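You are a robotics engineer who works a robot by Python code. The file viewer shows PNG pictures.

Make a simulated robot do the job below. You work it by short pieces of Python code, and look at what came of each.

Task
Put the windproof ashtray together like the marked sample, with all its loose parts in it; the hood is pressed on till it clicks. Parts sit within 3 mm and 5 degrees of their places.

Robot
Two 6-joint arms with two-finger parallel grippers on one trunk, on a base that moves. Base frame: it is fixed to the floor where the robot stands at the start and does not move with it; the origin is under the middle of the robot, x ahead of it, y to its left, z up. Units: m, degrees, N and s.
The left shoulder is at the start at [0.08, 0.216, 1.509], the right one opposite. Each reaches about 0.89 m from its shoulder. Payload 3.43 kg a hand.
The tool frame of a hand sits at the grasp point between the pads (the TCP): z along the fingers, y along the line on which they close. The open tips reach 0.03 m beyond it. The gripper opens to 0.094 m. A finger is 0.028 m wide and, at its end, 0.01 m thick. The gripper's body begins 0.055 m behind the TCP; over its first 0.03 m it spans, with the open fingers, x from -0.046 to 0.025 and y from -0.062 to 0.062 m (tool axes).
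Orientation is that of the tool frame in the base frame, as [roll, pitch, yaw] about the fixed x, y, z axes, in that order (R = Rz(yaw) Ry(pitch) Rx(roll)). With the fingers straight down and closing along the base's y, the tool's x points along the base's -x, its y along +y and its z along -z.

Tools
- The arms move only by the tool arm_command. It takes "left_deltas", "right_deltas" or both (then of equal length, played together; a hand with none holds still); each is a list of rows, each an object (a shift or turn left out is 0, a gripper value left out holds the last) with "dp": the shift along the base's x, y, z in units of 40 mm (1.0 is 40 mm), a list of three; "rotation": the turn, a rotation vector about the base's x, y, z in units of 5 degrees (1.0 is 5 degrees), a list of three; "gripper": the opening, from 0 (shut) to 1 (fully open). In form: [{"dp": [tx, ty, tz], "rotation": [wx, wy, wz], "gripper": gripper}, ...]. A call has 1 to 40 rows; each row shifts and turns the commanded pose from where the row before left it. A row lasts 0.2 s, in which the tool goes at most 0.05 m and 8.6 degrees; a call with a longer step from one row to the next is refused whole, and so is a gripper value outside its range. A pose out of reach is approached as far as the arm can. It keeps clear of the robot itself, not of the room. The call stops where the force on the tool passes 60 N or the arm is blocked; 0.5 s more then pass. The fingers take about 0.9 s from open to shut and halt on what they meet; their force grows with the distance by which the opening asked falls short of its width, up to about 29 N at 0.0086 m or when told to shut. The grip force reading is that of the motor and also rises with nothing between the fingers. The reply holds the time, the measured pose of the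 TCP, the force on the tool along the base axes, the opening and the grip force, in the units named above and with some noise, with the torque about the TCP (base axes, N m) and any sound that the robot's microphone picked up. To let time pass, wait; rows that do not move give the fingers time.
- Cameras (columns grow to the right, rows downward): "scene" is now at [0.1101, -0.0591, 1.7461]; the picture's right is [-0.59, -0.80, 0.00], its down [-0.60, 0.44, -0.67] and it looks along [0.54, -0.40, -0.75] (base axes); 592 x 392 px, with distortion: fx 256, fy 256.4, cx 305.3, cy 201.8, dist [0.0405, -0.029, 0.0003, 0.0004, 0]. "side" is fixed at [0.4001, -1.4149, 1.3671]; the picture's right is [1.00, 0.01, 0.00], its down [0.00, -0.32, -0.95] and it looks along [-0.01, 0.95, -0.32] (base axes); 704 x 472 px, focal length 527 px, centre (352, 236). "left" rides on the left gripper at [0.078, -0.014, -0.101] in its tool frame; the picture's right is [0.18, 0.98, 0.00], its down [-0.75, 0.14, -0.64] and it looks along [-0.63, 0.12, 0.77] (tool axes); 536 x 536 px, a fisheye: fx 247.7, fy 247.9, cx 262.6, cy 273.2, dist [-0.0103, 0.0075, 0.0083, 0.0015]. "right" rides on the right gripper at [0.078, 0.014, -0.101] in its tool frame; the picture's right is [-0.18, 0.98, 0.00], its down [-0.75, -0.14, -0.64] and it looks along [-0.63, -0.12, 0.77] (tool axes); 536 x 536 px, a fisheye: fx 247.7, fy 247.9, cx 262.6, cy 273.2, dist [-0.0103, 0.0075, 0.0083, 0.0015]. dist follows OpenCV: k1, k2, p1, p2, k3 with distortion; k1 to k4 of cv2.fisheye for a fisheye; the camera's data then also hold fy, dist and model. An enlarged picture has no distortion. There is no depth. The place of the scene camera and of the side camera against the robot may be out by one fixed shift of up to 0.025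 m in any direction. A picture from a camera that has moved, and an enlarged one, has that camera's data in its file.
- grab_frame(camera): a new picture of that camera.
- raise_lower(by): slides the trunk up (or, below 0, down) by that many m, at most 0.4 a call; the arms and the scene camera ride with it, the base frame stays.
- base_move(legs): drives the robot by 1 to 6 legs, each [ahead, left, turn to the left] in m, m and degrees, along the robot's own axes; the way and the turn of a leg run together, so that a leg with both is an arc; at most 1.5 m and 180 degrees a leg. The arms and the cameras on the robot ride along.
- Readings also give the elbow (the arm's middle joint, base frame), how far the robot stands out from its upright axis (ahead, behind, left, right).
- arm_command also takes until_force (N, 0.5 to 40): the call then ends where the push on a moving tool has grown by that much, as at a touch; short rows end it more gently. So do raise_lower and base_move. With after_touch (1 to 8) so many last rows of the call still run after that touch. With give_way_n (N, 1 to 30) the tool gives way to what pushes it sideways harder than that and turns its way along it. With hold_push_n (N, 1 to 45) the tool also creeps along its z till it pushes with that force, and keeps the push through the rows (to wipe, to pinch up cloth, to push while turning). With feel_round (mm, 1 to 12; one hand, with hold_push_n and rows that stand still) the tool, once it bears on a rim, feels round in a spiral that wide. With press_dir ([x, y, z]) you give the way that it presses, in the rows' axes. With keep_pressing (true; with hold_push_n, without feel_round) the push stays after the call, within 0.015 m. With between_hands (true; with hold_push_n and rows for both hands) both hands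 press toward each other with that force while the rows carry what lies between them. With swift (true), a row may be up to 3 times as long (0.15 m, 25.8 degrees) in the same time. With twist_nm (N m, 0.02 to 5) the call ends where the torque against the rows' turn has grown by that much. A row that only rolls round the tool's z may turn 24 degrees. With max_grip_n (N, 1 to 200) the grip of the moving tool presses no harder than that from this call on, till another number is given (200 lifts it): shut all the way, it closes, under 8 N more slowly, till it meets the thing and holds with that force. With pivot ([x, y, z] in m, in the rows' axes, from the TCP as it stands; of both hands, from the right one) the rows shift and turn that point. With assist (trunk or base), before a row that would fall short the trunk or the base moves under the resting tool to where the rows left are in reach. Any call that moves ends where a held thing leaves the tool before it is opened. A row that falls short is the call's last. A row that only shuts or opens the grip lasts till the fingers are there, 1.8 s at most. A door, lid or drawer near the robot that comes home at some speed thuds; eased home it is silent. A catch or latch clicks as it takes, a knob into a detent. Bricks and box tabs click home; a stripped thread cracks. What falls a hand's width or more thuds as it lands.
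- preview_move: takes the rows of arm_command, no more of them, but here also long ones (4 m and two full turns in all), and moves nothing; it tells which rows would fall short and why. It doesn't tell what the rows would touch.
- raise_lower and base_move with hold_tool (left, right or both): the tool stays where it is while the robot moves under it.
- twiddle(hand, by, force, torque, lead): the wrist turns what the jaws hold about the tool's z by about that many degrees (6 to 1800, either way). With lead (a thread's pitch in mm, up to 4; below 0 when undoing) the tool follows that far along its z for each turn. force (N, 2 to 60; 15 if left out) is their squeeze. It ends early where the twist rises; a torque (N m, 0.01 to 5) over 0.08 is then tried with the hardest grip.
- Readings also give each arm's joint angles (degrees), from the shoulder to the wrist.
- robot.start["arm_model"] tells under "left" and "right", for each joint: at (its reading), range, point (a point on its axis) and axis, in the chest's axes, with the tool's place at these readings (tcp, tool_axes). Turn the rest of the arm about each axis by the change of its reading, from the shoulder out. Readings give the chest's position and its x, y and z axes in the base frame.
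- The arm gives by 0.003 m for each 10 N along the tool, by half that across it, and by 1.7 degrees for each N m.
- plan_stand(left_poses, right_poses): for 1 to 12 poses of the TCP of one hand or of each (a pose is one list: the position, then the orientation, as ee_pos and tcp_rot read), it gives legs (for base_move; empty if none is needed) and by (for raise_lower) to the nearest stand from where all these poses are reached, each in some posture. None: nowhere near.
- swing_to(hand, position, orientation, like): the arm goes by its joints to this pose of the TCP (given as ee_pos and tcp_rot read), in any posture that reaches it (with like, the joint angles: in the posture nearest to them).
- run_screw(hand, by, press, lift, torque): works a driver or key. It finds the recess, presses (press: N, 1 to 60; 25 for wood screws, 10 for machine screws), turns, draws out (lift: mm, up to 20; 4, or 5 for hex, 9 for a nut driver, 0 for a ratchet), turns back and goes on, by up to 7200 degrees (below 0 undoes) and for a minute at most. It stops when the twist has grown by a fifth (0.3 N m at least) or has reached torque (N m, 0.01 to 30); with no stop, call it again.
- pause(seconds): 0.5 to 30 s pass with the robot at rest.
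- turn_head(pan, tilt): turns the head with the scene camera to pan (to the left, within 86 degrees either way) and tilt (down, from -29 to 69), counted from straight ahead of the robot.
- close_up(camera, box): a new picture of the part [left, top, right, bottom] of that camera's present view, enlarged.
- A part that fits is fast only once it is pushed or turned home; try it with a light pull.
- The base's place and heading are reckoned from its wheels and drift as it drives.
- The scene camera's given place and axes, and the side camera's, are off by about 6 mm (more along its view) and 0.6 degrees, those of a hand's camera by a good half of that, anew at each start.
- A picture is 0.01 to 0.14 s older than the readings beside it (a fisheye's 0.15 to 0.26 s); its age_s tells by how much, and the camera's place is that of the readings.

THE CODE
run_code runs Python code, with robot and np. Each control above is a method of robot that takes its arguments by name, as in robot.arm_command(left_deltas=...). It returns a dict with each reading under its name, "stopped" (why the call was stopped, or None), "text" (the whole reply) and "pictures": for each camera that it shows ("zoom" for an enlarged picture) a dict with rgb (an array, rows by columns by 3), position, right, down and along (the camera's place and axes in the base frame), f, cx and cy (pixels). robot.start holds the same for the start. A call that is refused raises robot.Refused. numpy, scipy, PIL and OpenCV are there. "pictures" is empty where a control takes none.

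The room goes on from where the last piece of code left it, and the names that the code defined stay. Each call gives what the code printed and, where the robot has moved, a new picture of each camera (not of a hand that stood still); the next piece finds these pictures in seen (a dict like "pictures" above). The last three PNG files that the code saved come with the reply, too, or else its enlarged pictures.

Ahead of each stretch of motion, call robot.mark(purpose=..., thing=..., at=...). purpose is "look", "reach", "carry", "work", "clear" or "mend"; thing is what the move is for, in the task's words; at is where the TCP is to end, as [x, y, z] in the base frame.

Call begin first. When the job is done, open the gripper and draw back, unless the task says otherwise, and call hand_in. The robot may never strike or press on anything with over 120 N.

Request:
begin()

```text
The code runs in /workdir/runs/start0.
clock: 0.0
left_ee_pos: [0.5283, -0.0548, 1.1094]
left_tcp_rot: [180.0, 0.0, 180.0]
left_wrist_force: [-0.7, 0.6, 0.2]
left_torque: [0.02, 0.01, 0.0]
left_finger_gap: 0.094
left_grasp_force: 0.0
left_joint angles: [-31.1, 31.2, 0.0, 83.0, 0.0, -114.2, 31.1]
left_elbow: [0.2683, 0.1017, 1.2175]
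right_ee_pos: [0.3724, -0.4818, 0.9995]
right_tcp_rot: [180.0, 0.1, 179.9]
right_wrist_force: [0.1, 0.3, 1.0]
right_torque: [0.03, -0.03, 0.01]
right_finger_gap: 0.0939
right_grasp_force: 0.1
right_joint angles: [42.4, 6.9, 0.0, 99.1, 0.0, -105.9, -42.3]
right_elbow: [0.1396, -0.2715, 1.1553]
trunk travel left (down, up): [-0.84, 0.0]
robot x, y, heading: [0.0001, 0.0037, 0.2]
stands out: [0.582, 0.332, 0.311, 0.545]
chest position: [0.0007, 0.0009, 1.5071]
chest axes: [[1.0, 0.0, -0.0002], [0.0, 1.0, 0.0001], [0.0002, -0.0001, 1.0]]
head pan, tilt: [-36.5, 48.2]
at 0 s; pictures: scene, right, left, side
```

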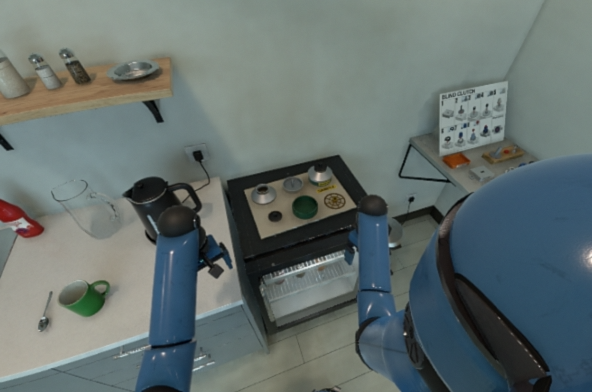

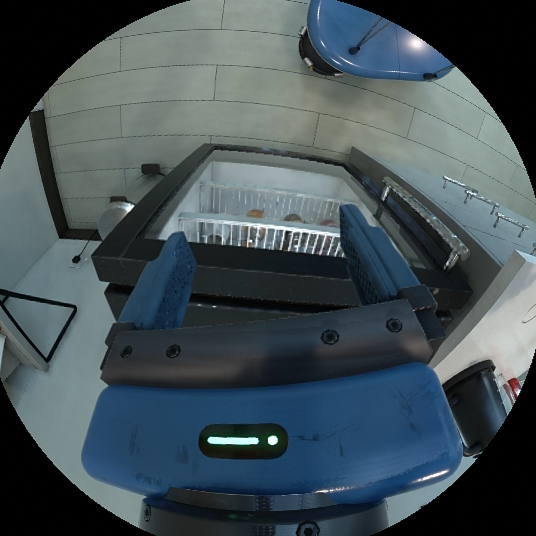

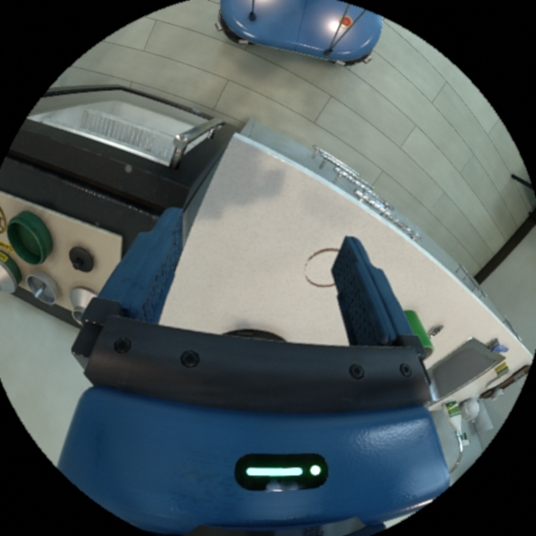

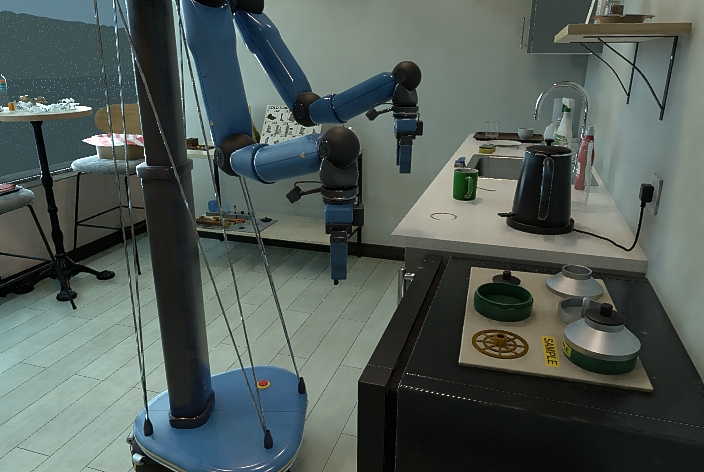

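```python
r1=robot.close_up(camera="side",box=[450,245,660,400])
r2=robot.close_up(camera="scene",box=[240,150,360,240])
print(r1['text']);print(r2['text'])
for r in (r1,r2):
    p=r['pictures']['zoom']; print({k:(v if k!='rgb' else v.shape) for k,v in p.items()})
print(robot.start.keys()); print(robot.start['arm_model'])
for c,p in robot.start['pictures'].items(): print(c,{k:(v if k!='rgb' else v.shape) for k,v in p.items()})
```

```text
3.05 times; it has an f, cx and cy of its own
4.37 times; it has an f, cx and cy of its own
{'position': array([ 0.4001, -1.4149,  1.3671]), 'right': array([1.    , 0.0086, 0.    ]), 'down': array([ 0.0028, -0.3217, -0.9468]), 'along': array([-0.0082,  0.9468, -0.3217]), 'f': 1604.2, 'cx': -266.2, 'cy': -27.4, 'age_s': 0.043, 'rgb': (472, 704, 3)}
{'position': array([ 0.1101, -0.0591,  1.7461]), 'right': array([-0.5948, -0.8038,  0.    ]), 'down': array([-0.5997,  0.4438, -0.6659]), 'along': array([ 0.5353, -0.3961, -0.746 ]), 'f': 1119.1, 'cx': 319.1, 'cy': 225.8, 'age_s': 0.031, 'rgb': (393, 592, 3)}
dict_keys(['stopped', 'text', 'clock', 'left_ee_pos', 'left_tcp_rot', 'left_wrist_force', 'left_torque', 'left_finger_gap', 'left_grasp_force', 'left_joint angles', 'left_elbow', 'right_ee_pos', 'right_tcp_rot', 'right_wrist_force', 'right_torque', 'right_finger_gap', 'right_grasp_force', 'right_joint angles', 'right_elbow', 'trunk travel left (down, up)', 'robot x, y, heading', 'stands out', 'chest position', 'chest axes', 'head pan, tilt', 'pictures', 'arm_model'])
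{'left': {'at': [-31.09, 31.16, 0.0, 83.04, 0.0, -114.2, 31.09], 'range': [[-107.0, 107.0], [-66.0, 124.0], [0.0, 0.0], [2.0, 147.0], [-164.0, 164.0], [-115.0, 115.0], [-172.0, 172.0]], 'point': [[0.0797, 0.2158, 0.1021], [0.0797, 0.2158, 0.0002], [0.1279, 0.1867, -0.0928], [0.2674, 0.1026, -0.2908], [0.3598, 0.0469, -0.2828], [0.5285, -0.0548, -0.1943], [0.5285, -0.0548, -0.2643]], 'axis': [[-0.0002, 0.0001, 1.0], [-0.5164, -0.8564, 0.0], [0.0, 0.0, 0.0], [-0.5164, -0.8564, 0.0], [-0.781, 0.471, -0.4101], [-0.5164, -0.8564, -0.0001], [-0.0003, 0.0001, 1.0]], 'slides': [False, False, False, False, False, False, False], 'tcp': [0.5285, -0.0548, -0.3993], 'tool_axes': [[-1.0, 0.0, -0.0003], [0.0, 1.0, -0.0001], [0.0003, -0.0001, -1.0]]}, 'right': {'at': [42.41, 6.89, 0.0, 99.09, 0.04, -105.94, -42.32], 'range': [[-107.0, 107.0], [-66.0, 124.0], [0.0, 0.0], [2.0, 147.0], [-164.0, 164.0], [-115.0, 115.0], [-172.0, 172.0]], 'point': [[0.0797, -0.2154, 0.1021], [0.0797, -0.2155, 0.0003], [0.0893, -0.2243, -0.1077], [0.139, -0.2696, -0.3551], [0.2186, -0.3424, -0.3627], [0.3719, -0.4824, -0.3032], [0.3719, -0.4824, -0.3732]], 'axis': [[0.0002, -0.0001, -1.0], [-0.6745, -0.7383, -0.0001], [0.0, 0.0, 0.0], [-0.6745, -0.7383, -0.0001], [0.7097, -0.6484, 0.2754], [-0.6743, -0.7384, -0.0007], [0.0011, 0.0, -1.0]], 'slides': [False, False, False, False, False, False, False], 'tcp': [0.3721, -0.4824, -0.5082], 'tool_axes': [[-1.0, 0.0015, -0.0011], [0.0015, 1.0, 0.0], [0.0011, 0.0, -1.0]]}}
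scene {'position': array([ 0.1101, -0.0591,  1.7461]), 'right': array([-0.5948, -0.8038,  0.    ]), 'down': array([-0.5997,  0.4438, -0.6659]), 'along': array([ 0.5353, -0.3961, -0.746 ]), 'f': 256.0, 'cx': 305.3, 'cy': 201.8, 'fy': 256.4, 'dist': array([ 0.0405, -0.029 ,  0.0003,  0.0004,  0.    ]), 'model': 'radial', 'age_s': 0.031, 'rgb': (392, 592, 3)}
right {'position': array([ 0.2946, -0.4674,  1.1013]), 'right': array([ 1.852e-01,  9.827e-01, -2.000e-04]), 'down': array([ 0.753 , -0.1419,  0.6425]), 'along': array([ 0.6314, -0.1191, -0.7662]), 'f': 247.7, 'cx': 262.6, 'cy': 273.2, 'fy': 247.9, 'dist': array([-0.0103,  0.0075,  0.0083,  0.0015]), 'model': 'fisheye', 'age_s': 0.222, 'rgb': (536, 536, 3)}
left {'position': array([ 0.4513, -0.0699,  1.209 ]), 'right': array([-0.1841,  0.9829, -0.0011]), 'down': array([0.7538, 0.1419, 0.6416]), 'along': array([ 0.6308,  0.1172, -0.767 ]), 'f': 247.7, 'cx': 262.6, 'cy': 273.2, 'fy': 247.9, 'dist': array([-0.0103,  0.0075,  0.0083,  0.0015]), 'model': 'fisheye', 'age_s': 0.23, 'rgb': (536, 536, 3)}
side {'position': array([ 0.4001, -1.4149,  1.3671]), 'right': array([1.    , 0.0086, 0.    ]), 'down': array([ 0.0028, -0.3217, -0.9468]), 'along': array([-0.0082,  0.9468, -0.3217]), 'f': 526.8, 'cx': 352.0, 'cy': 236.0, 'age_s': 0.043, 'rgb': (472, 704, 3)}
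at 0 s; pictures: 002_zoom.png, 003_zoom.png
```

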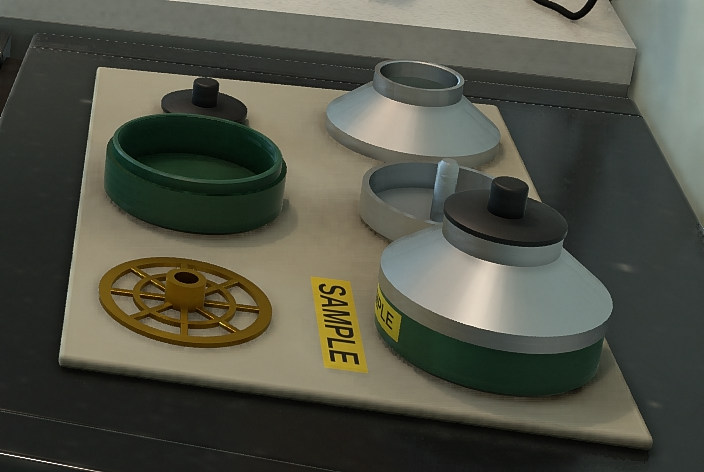

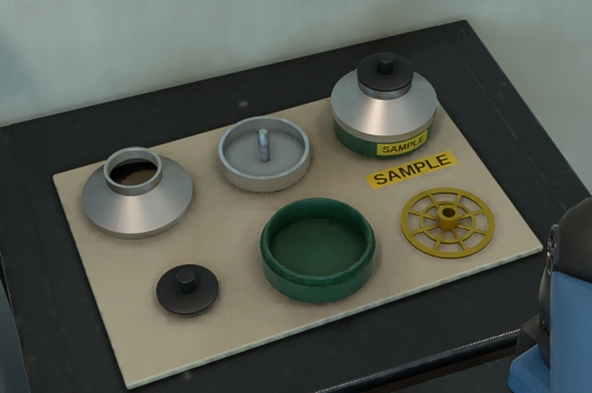

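```python
import cv2
from PIL import Image
Z={}
def zoom(name,cam,box):
    r=robot.close_up(camera=cam,box=box); Z[name]=r['pictures']['zoom']; return Z[name]
zoom('sc_hood','scene',[248,178,284,208])
zoom('sc_liner','scene',[275,170,311,200])
zoom('sc_sample','scene',[301,159,339,189])
zoom('sc_lid','scene',[258,202,294,232])
zoom('sc_bowl','scene',[287,192,323,222])
zoom('sc_grate','scene',[317,187,353,217])
zoom('sd_hood','side',[538,255,616,307])
zoom('sd_liner','side',[548,285,626,337])
zoom('sd_sample','side',[550,295,665,380])
zoom('sd_lid','side',[467,255,545,307])
zoom('sd_bowl','side',[465,275,543,327])
zoom('sd_grate','side',[461,318,539,370])
for k,p in Z.items(): print(k,p['rgb'].shape,p['f'],p['cx'],p['cy'])
a=np.vstack([np.hstack([Z['sc_'+n]['rgb'] for n in row]) for row in (('hood','liner','sample'),('lid','bowl','grate'))])
Image.fromarray(a).save('sc.png')
a=np.vstack([np.hstack([Z['sd_'+n]['rgb'] for n in row]) for row in (('hood','liner'),('sample','lid'),('bowl','grate'))])
Image.fromarray(a).save('sd.png')
```

```text
sc_hood (393, 592, 3) 3357.3 810.4 311.1
sc_liner (393, 592, 3) 3357.3 457.4 416.0
sc_sample (393, 592, 3) 3357.3 103.2 559.8
sc_lid (393, 592, 3) 3357.3 680.1 -2.4
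sc_bowl (393, 592, 3) 3357.3 300.0 128.4
sc_grate (393, 592, 3) 3357.3 -93.1 193.2
sd_hood (472, 704, 3) 4754.7 -1678.8 -170.2
sd_liner (472, 704, 3) 4754.7 -1769.0 -440.9
sd_sample (472, 704, 3) 2925.3 -1066.8 -327.6
sd_lid (472, 704, 3) 4754.7 -1037.9 -170.2
sd_bowl (472, 704, 3) 4754.7 -1019.9 -350.7
sd_grate (472, 704, 3) 4754.7 -983.8 -738.8
at 0 s; pictures: sc.png, sd.png
```

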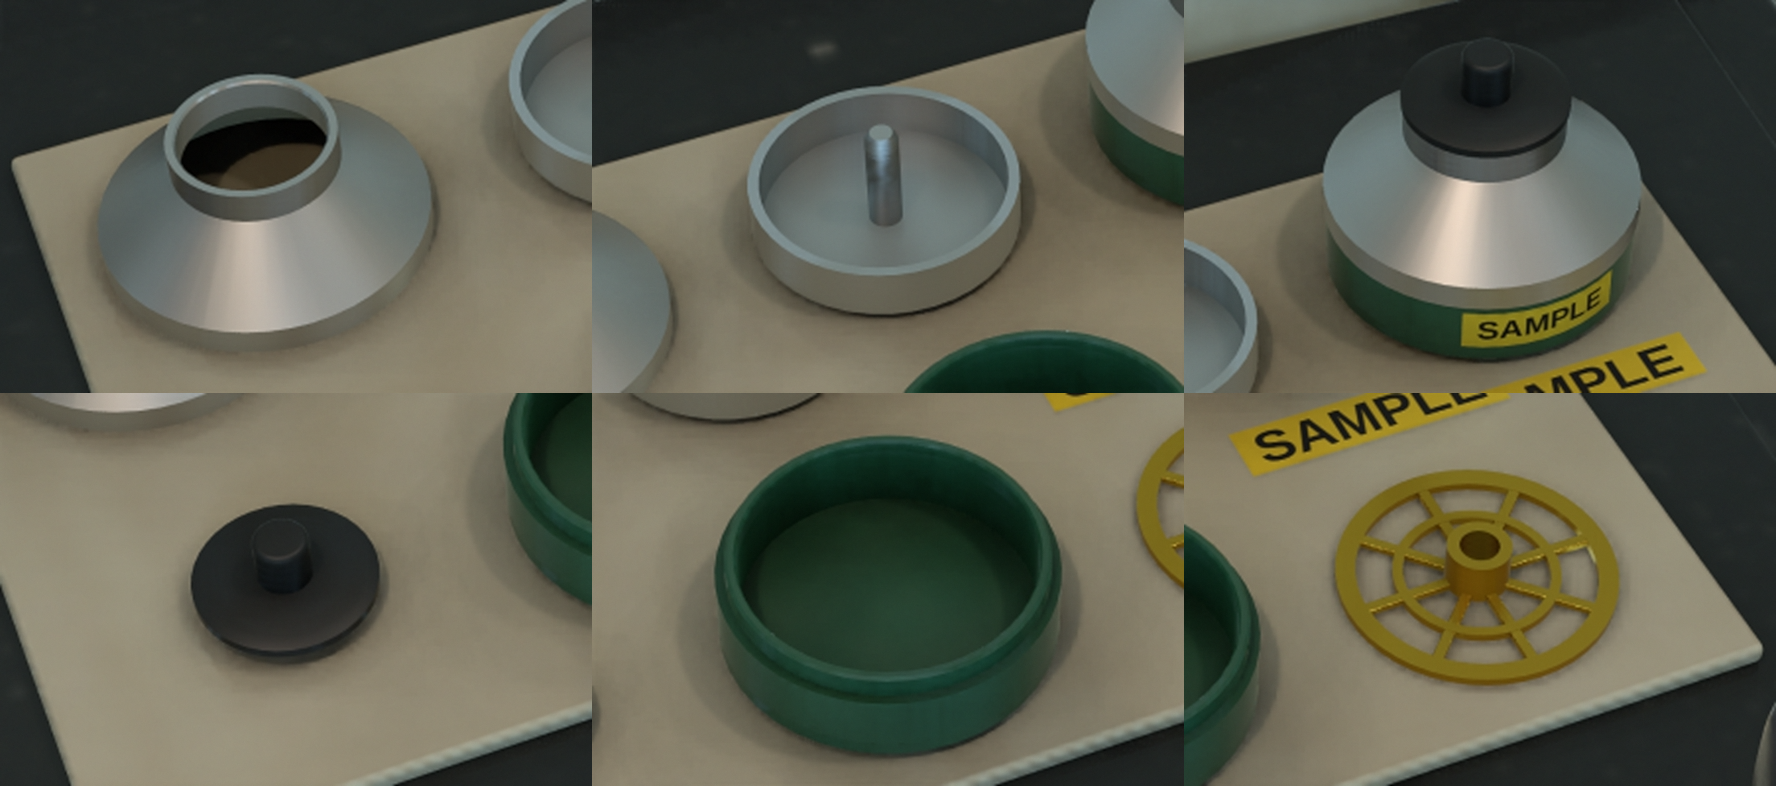

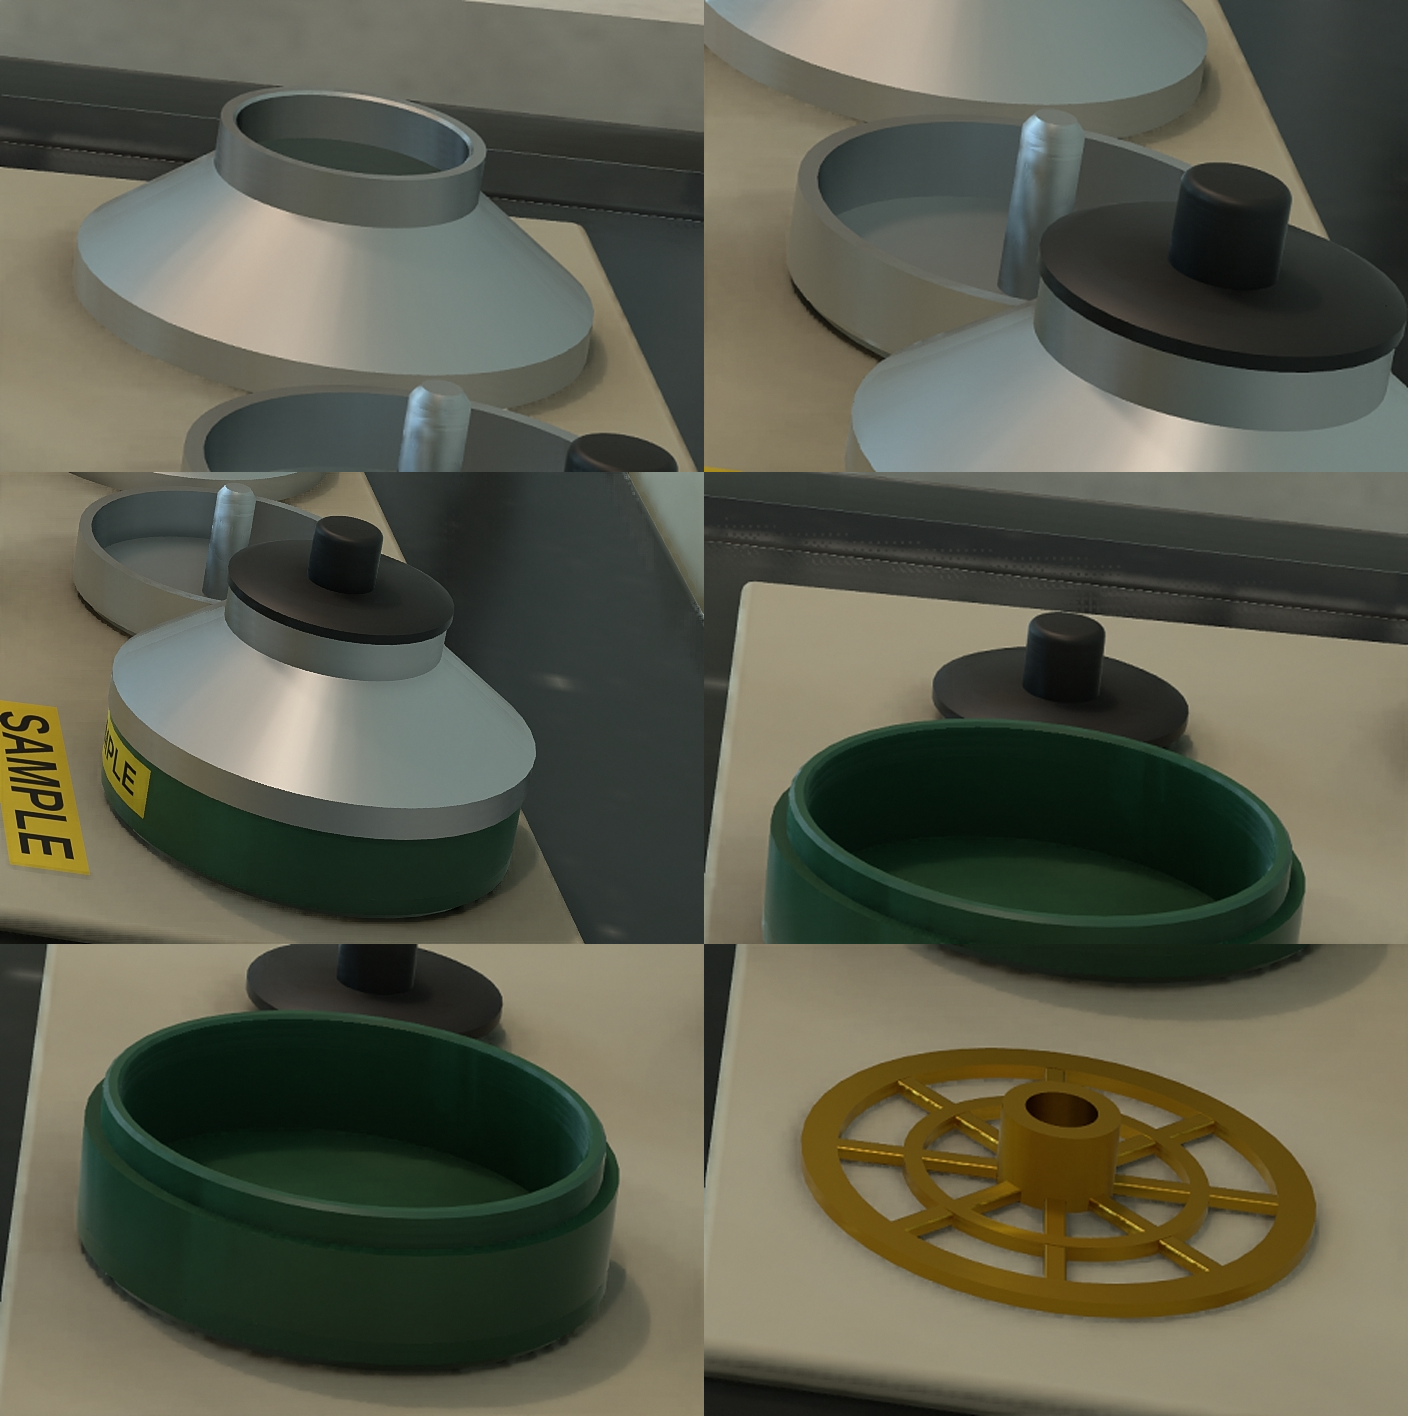

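```python
def ray(p,u,v):
    if p.get('model')=='fisheye':
        K=np.array([[p['f'],0,p['cx']],[0,p['fy'],p['cy']],[0,0,1]])
        x,y=cv2.fisheye.undistortPoints(np.array([[[u,v]]],float),K,np.array(p['dist'],float))[0,0]
    elif p.get('model')=='radial':
        K=np.array([[p['f'],0,p['cx']],[0,p['fy'],p['cy']],[0,0,1]])
        x,y=cv2.undistortPoints(np.array([[[u,v]]],float),K,np.array(p['dist'],float))[0,0]
    else:
        x,y=(u-p['cx'])/p['f'],(v-p['cy'])/p['f']
    d=p['right']*x+p['down']*y+p['along']
    return np.array(p['position'],float),d/np.linalg.norm(d)
def tri(rs):
    A=np.zeros((3,3));b=np.zeros(3)
    for o,d in rs:
        M=np.eye(3)-np.outer(d,d);A+=M;b+=M@o
    X=np.linalg.solve(A,b)
    return X,[np.round((np.eye(3)-np.outer(d,d))@(X-o)*1000,1) for o,d in rs]
F={'liner':((288,132),(351,118)),'grate':((295,152),(357,165)),'lid':((280,148),(362,154)),'hood':((251,135),(353,135)),'sample':((303,57),(349,59)),'bowl':((296,168),(354,171))}
for n,(a,b) in F.items():
    X,res=tri([ray(Z['sc_'+n],*a),ray(Z['sd_'+n],*b)]);print(n,X.round(4),res)
p=zoom('l0','left',[0,195,125,325])
print({k:(v if k!='rgb' else v.shape) for k,v in p.items()})
```

```text
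liner [ 0.8299 -0.5181  0.9413] [array([ 0.5, -0. ,  0.5]), array([-0.5,  0. , -0.5])]
grate [ 0.6455 -0.6164  0.9152] [array([1.3, 0. , 0.8]), array([-1.3, -0. , -0.8])]
lid [ 0.7255 -0.3563  0.9251] [array([1.5, 0. , 1.1]), array([-1.5, -0. , -1.1])]
hood [ 0.8649 -0.3824  0.9416] [array([ 0.8, -0. ,  0.8]), array([-0.8,  0. , -0.8])]
sample [ 0.7983 -0.6544  0.9927] [array([ 0.4, -0. ,  0.4]), array([-0.4,  0. , -0.4])]
bowl [ 0.6851 -0.4814  0.931 ] [array([2.1, 0. , 1.4]), array([-2.1, -0. , -1.4])]
{'position': array([ 0.4513, -0.0699,  1.209 ]), 'right': array([-0.1841,  0.9829, -0.0011]), 'down': array([0.7538, 0.1419, 0.6416]), 'along': array([ 0.6308,  0.1172, -0.767 ]), 'f': 442.1, 'cx': 811.3, 'cy': 311.0, 'age_s': 0.23, 'rgb': (536, 536, 3)}
at 0 s; pictures: 016_zoom.png
```

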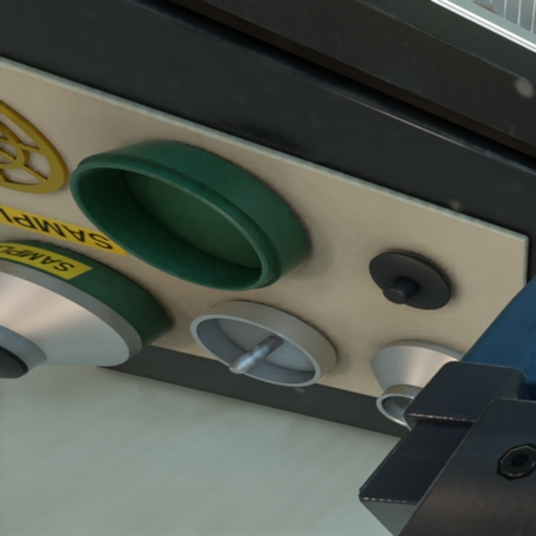

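```python
from scipy.optimize import least_squares
from scipy.ndimage import map_coordinates, gaussian_filter
from scipy.spatial.transform import Rotation as Rot
def proj(p,X):
    X=np.atleast_2d(X)-p['position']
    x=X@p['right'];y=X@p['down'];z=X@p['along']
    if p.get('model')=='fisheye':
        r=np.hypot(x,y);th=np.arctan2(r,z);k=p['dist']
        td=th*(1+k[0]*th**2+k[1]*th**4+k[2]*th**6+k[3]*th**8)
        return np.c_[p['cx']+p['f']*td*x/r,p['cy']+p['fy']*td*y/r]
    if p.get('model')=='radial':
        a=x/z;b=y/z;r2=a*a+b*b;k=p['dist'];s=1+k[0]*r2+k[1]*r2**2+k[4]*r2**3
        return np.c_[p['cx']+p['f']*(a*s+2*k[2]*a*b+k[3]*(r2+2*a*a)),p['cy']+p['fy']*(b*s+k[2]*(r2+2*b*b)+2*k[3]*a*b)]
    return np.c_[p['cx']+p['f']*x/z,p['cy']+p['f']*y/z]
def onz(p,u,v,z):
    o,d=ray(p,u,v);return o+d*(z-o[2])/d[2]
def circ(c,z,r,n=120):
    t=np.linspace(0,2*np.pi,n,endpoint=False)
    return np.c_[c[0]+r*np.cos(t),c[1]+r*np.sin(t),np.full(n,z)]
Z['sd_all']=r1['pictures']['zoom'];Z['sc_all']=r2['pictures']['zoom']
# board corners
for a,b in (((128,385),(98,68)),((53,175),(497,106)),((542,246),(60,358))):
    print(tri([ray(Z['sc_all'],*a),ray(Z['sd_all'],*b)]))
C={'liner':[0.8299,-0.5181],'grate':[0.6455,-0.6164],'lid':[0.7255,-0.3563],'hood':[0.8649,-0.3824],'sample':[0.7983,-0.6544],'bowl':[0.6851,-0.4814]}
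z0=0.897
M={'bowl':[(0,.056),(.028,.056),(.035,.053),(.035,.049)],
'liner':[(0,.047),(.022,.047),(.022,.044),(.045,.004),(.003,.006)],
'grate':[(0,.046),(.003,.046),(.003,.04),(.017,.0105),(.017,.0065)],
'hood':[(0,.057),(.009,.057),(.034,.028),(.045,.028),(.045,.025)],
'lid':[(.008,.03),(.011,.03),(.011,.009),(.028,.009)],
'sample':[(0,.056),(.028,.057),(.037,.057),(.062,.028),(.073,.03),(.076,.03),(.093,.009)]}
def overlay(p,items,s=1):
    im=cv2.resize(np.ascontiguousarray(p['rgb']),None,fx=s,fy=s,interpolation=cv2.INTER_CUBIC)
    for X in items:
        for u,v in proj(p,X):
            if np.isfinite(u) and abs(u)<5000 and abs(v)<5000: cv2.circle(im,(int(round((u+.5)*s-.5)),int(round((v+.5)*s-.5))),1,(255,0,0),-1)
    return im
def ov(n,pre): return overlay(Z[pre+n],[circ(C[n],z0+h,r,60) for h,r in M[n]])
Image.fromarray(np.vstack([np.hstack([ov(n,'sc_') for n in row]) for row in (('hood','liner','sample'),('lid','bowl','grate'))])).save('sc.png')
Image.fromarray(np.vstack([np.hstack([ov(n,'sd_') for n in row]) for row in (('hood','liner'),('sample','lid'),('bowl','grate'))])).save('sd.png')
```

```text
(array([ 0.67094823, -0.25739775,  0.89521522]), [array([1.8, 0.1, 1.2]), array([-1.8, -0.1, -1.2])])
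(array([ 0.949521  , -0.3272693 ,  0.89477234]), [array([ 1.1, -0.1,  1.1]), array([-1.1,  0.1, -1.1])])
(array([ 0.56571156, -0.67244859,  0.89845349]), [array([1.3, 0.1, 0.6]), array([-1.3, -0.1, -0.6])])
at 0 s; pictures: sc.png, sd.png
```

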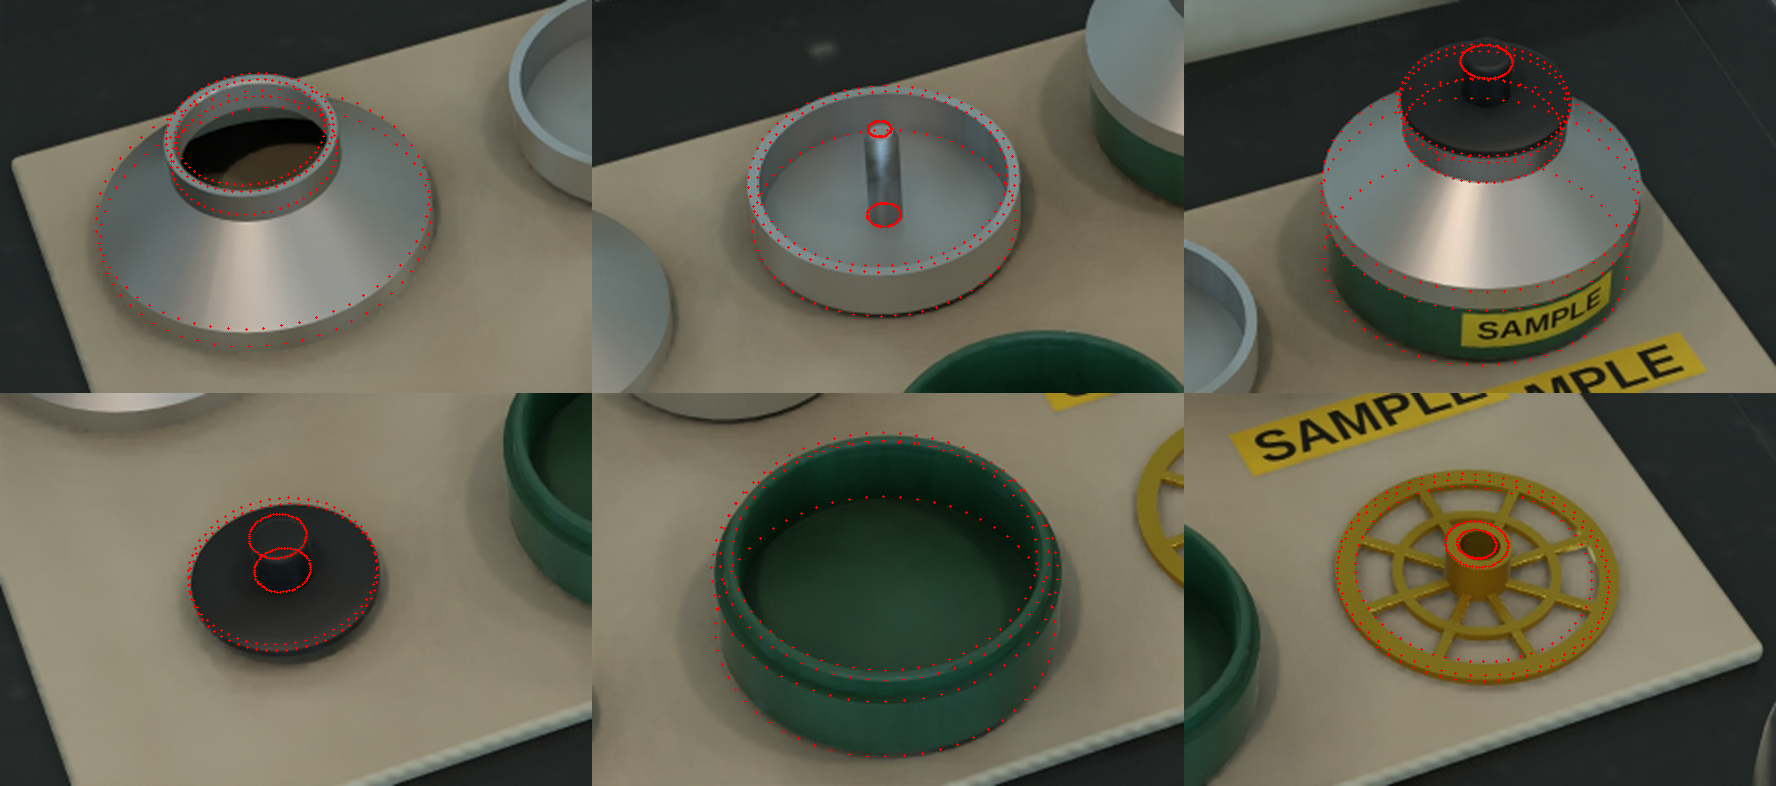

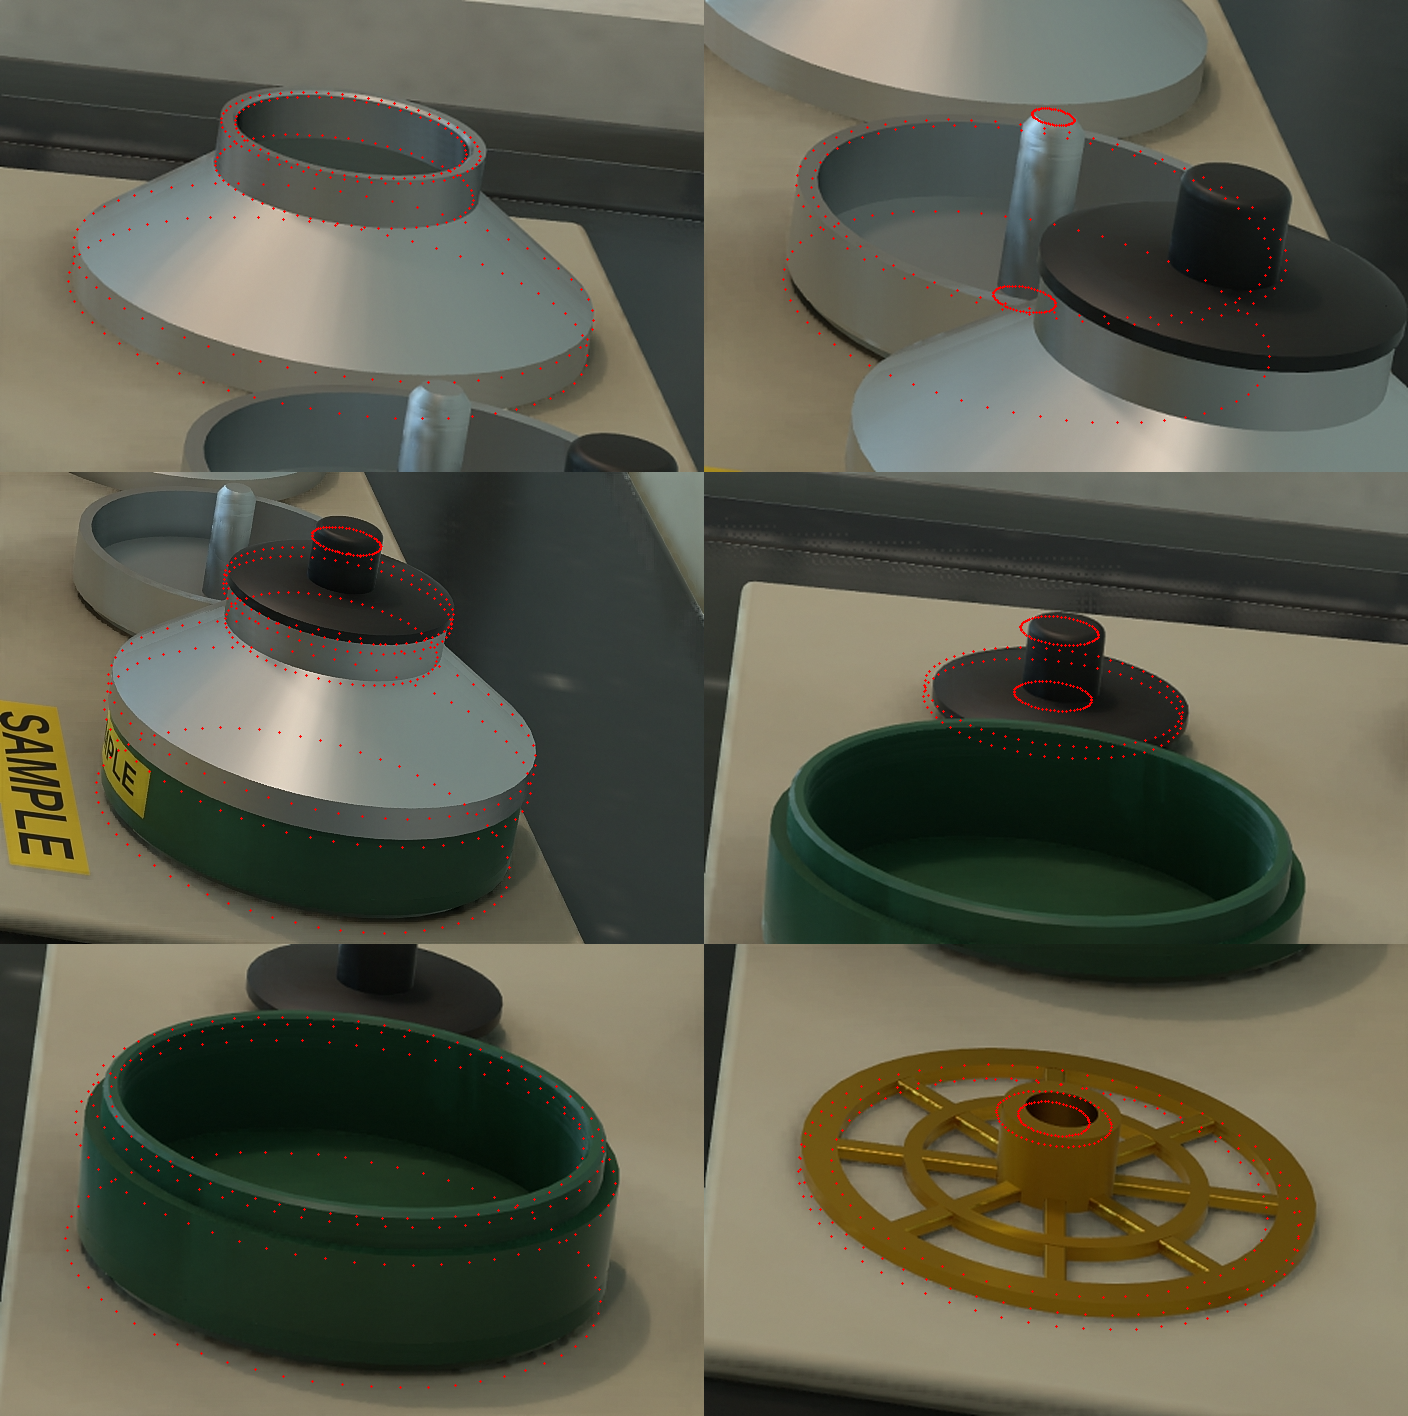

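```python
P={'lid':([0.7255,-0.3563,0.9251],(394,295)),'liner':([0.8299,-0.5181,0.9413],(234,370)),'corner':([0.6709,-0.2574,0.8952],(527,238))}
for n,(X,uv) in P.items():
    o,d=ray(Z['l0'],*uv);print(n,proj(Z['l0'],np.array(X)).round(1),uv,(-(np.eye(3)-np.outer(d,d))@(X-o)*1000).round(1))
im=overlay(Z['l0'],[circ(C[n],z0+h,r,60) for n in M for h,r in M[n]],2)
Image.fromarray(im).save('a.png')
zoom('sd_R','side',[290,190,410,290]);zoom('sd_L','side',[355,100,455,180])
ims=[]
for k,h in (('sd_R','right'),('sd_L','left')):
    t=np.array(robot.start[h+'_ee_pos'])
    pts=[t+[dx,dy,-0.03] for dx in(-.014,0,.014) for dy in (-.047,.047)]
    ims.append(overlay(Z[k],[np.array(pts)]))
Image.fromarray(np.hstack(ims)).save('b.png')
poses=[[*C[n],z,180,0,180] for n,z in (('liner',.94),('grate',.93),('lid',.93),('hood',.95),('bowl',.94),('hood',1.05),('liner',1.05))]
print(robot.plan_stand(right_poses=poses))
print(robot.plan_stand(left_poses=poses))
```

```text
lid [[400.7 291.1]] (394, 295) [ 1.3 -2.7  4.2]
liner [[235.6 367.5]] (234, 370) [ 1.2 -0.2  2. ]
corner [[533.6 233.8]] (527, 238) [ 2.3 -3.7  4. ]
{'stopped': None, 'text': 'legs: [[0.15, -0.375, 0.0], [0.0, 0.0, 60.0]]\nby: 0.0', 'legs': [[0.15, -0.375, 0.0], [0.0, 0.0, 60.0]], 'by': 0.0, 'pictures': {}}
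{'stopped': None, 'text': 'legs: [[0.15, -0.45, 0.0], [0.0, 0.0, -60.0]]\nby: 0.0', 'legs': [[0.15, -0.45, 0.0], [0.0, 0.0, -60.0]], 'by': 0.0, 'pictures': {}}
at 0 s; pictures: scene, side, a.png, b.png
```

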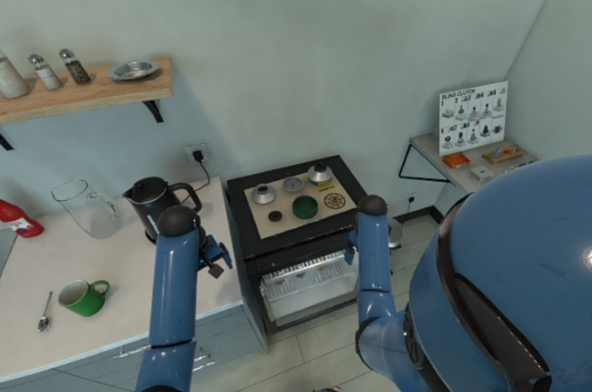

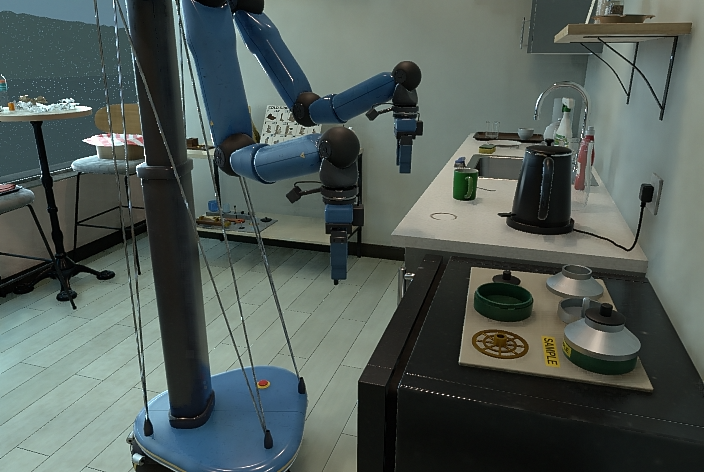

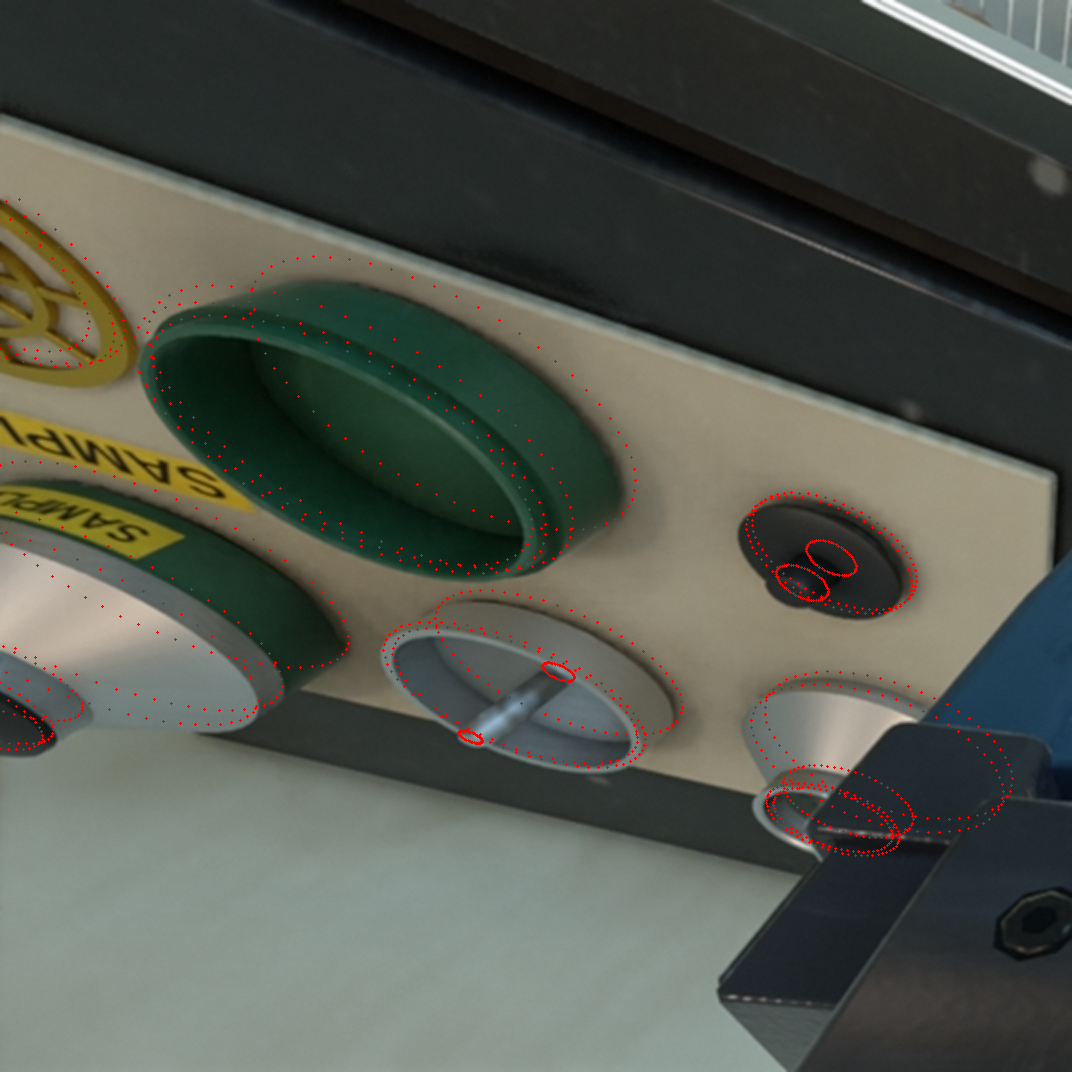

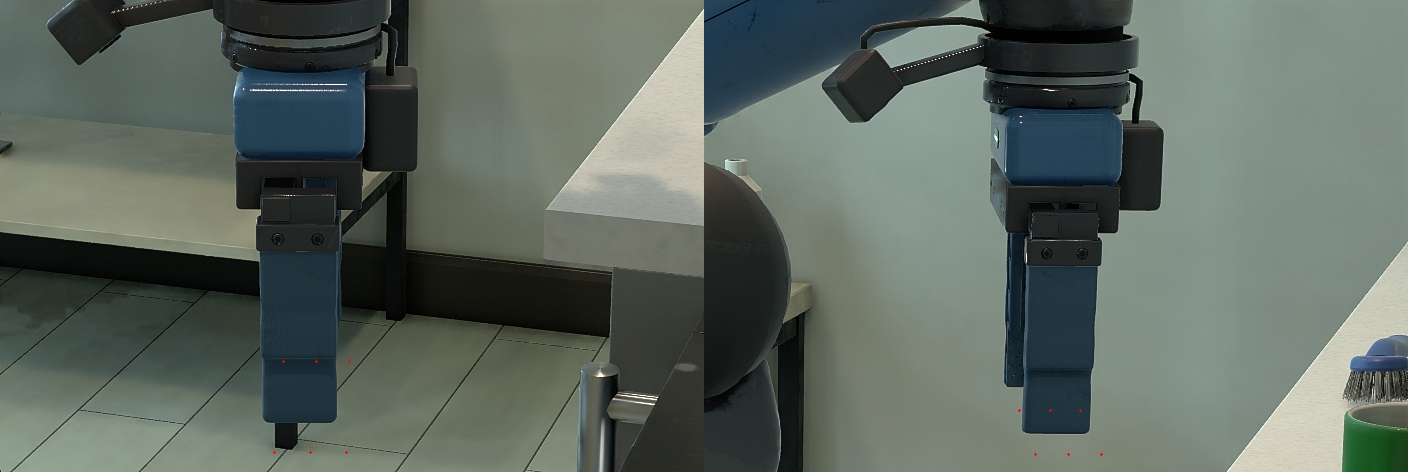

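```python
S=robot.start['pictures']
def T(a,b): return tri([ray(S['scene'],*a),ray(S['side'],*b)])
print('kettle top',T((139,185),(549,142)))
print('counter corner',T((242,299),(391,235)))
print('mug',T((74,292),(466,171)))
for uv in ((359,382),(425,256),(400,378),(645,278)): print('fridge',uv,onz(S['side'],*uv,0.89).round(3))
for uv in ((247,279),(243,258),(228,181),(339,155)): print('fridge sc',uv,onz(S['scene'],*uv,0.89).round(3))
for uv in ((307,400),(303,440),(285,370),(250,368)): print('base',uv,onz(S['side'],*uv,0.2).round(3))
for uv in ((312,45),(345,75),(400,80),(440,78)): print('base R',uv,onz(S['right'],*uv,0.2).round(3))
for uv in ((221,15),(245,41),(300,52),(350,60),(380,38)): print('base L',uv,onz(S['left'],*uv,0.2).round(3))
print('handle',tri([ray(S['right'],462,250),ray(S['left'],180,139),ray(S['side'],402,269)]))
def Rm(rpy): return Rot.from_euler('xyz',rpy,degrees=True).as_matrix()
t=np.array(robot.start['right_ee_pos']);R=Rm(robot.start['right_tcp_rot'])
pts=np.array([t+R@[dx,dy,dz] for dx in(-.014,.014) for dy in (-.047,.047,-.057,.057) for dz in (0.03,0.02,0.01,0)])
p=zoom('r0','right',[110,150,420,350])
Image.fromarray(overlay(p,[pts],2)).save('a.png')
Image.fromarray(cv2.resize(S['scene']['rgb'],None,fx=2.5,fy=2.5,interpolation=cv2.INTER_CUBIC)).save('b.png')
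```

```text
kettle top (array([0.92015873, 0.01852403, 1.15017893]), [array([-0.3,  0.1, -0.4]), array([ 0.3, -0.1,  0.4])])
counter corner (array([ 0.49081798, -0.08527857,  0.917663  ]), [array([1.6, 0.1, 0.7]), array([-1.6, -0.1, -0.7])])
mug (array([0.75908198, 0.29975868, 1.01028862]), [array([ 1.6, -0.1,  1.4]), array([-1.6,  0.1, -1.4])])
fridge (359, 382) [ 0.405 -0.714  0.89 ]
fridge (425, 256) [ 0.574 -0.167  0.89 ]
fridge (400, 378) [ 0.469 -0.703  0.89 ]
fridge (645, 278) [ 1.059 -0.303  0.89 ]
fridge sc (247, 279) [ 0.554 -0.132  0.89 ]
fridge sc (243, 258) [ 0.637 -0.159  0.89 ]
fridge sc (228, 181) [ 1.054 -0.294  0.89 ]
fridge sc (339, 155) [ 0.886 -0.857  0.89 ]
base (307, 400) [0.225 0.187 0.2  ]
base (303, 440) [ 0.23  -0.022  0.2  ]
base (285, 370) [0.121 0.377 0.2  ]
base (250, 368) [-0.02  0.39  0.2 ]
base R (312, 45) [ 0.117 -0.271  0.2  ]
base R (345, 75) [ 0.232 -0.173  0.2  ]
base R (400, 80) [0.246 0.039 0.2  ]
base R (440, 78) [0.223 0.222 0.2  ]
base L (221, 15) [ 0.126 -0.283  0.2  ]
base L (245, 41) [ 0.222 -0.178  0.2  ]
base L (300, 52) [0.226 0.025 0.2  ]
base L (350, 60) [0.198 0.215 0.2  ]
base L (380, 38) [0.06  0.307 0.2  ]
handle (array([ 0.51800684, -0.18056726,  0.85167146]), [array([0.7, 5.7, 6.8]), array([-2.6, -2.6,  0.3]), array([ 2. , -3.1, -7.1])])
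at 0 s; pictures: a.png, b.png
```

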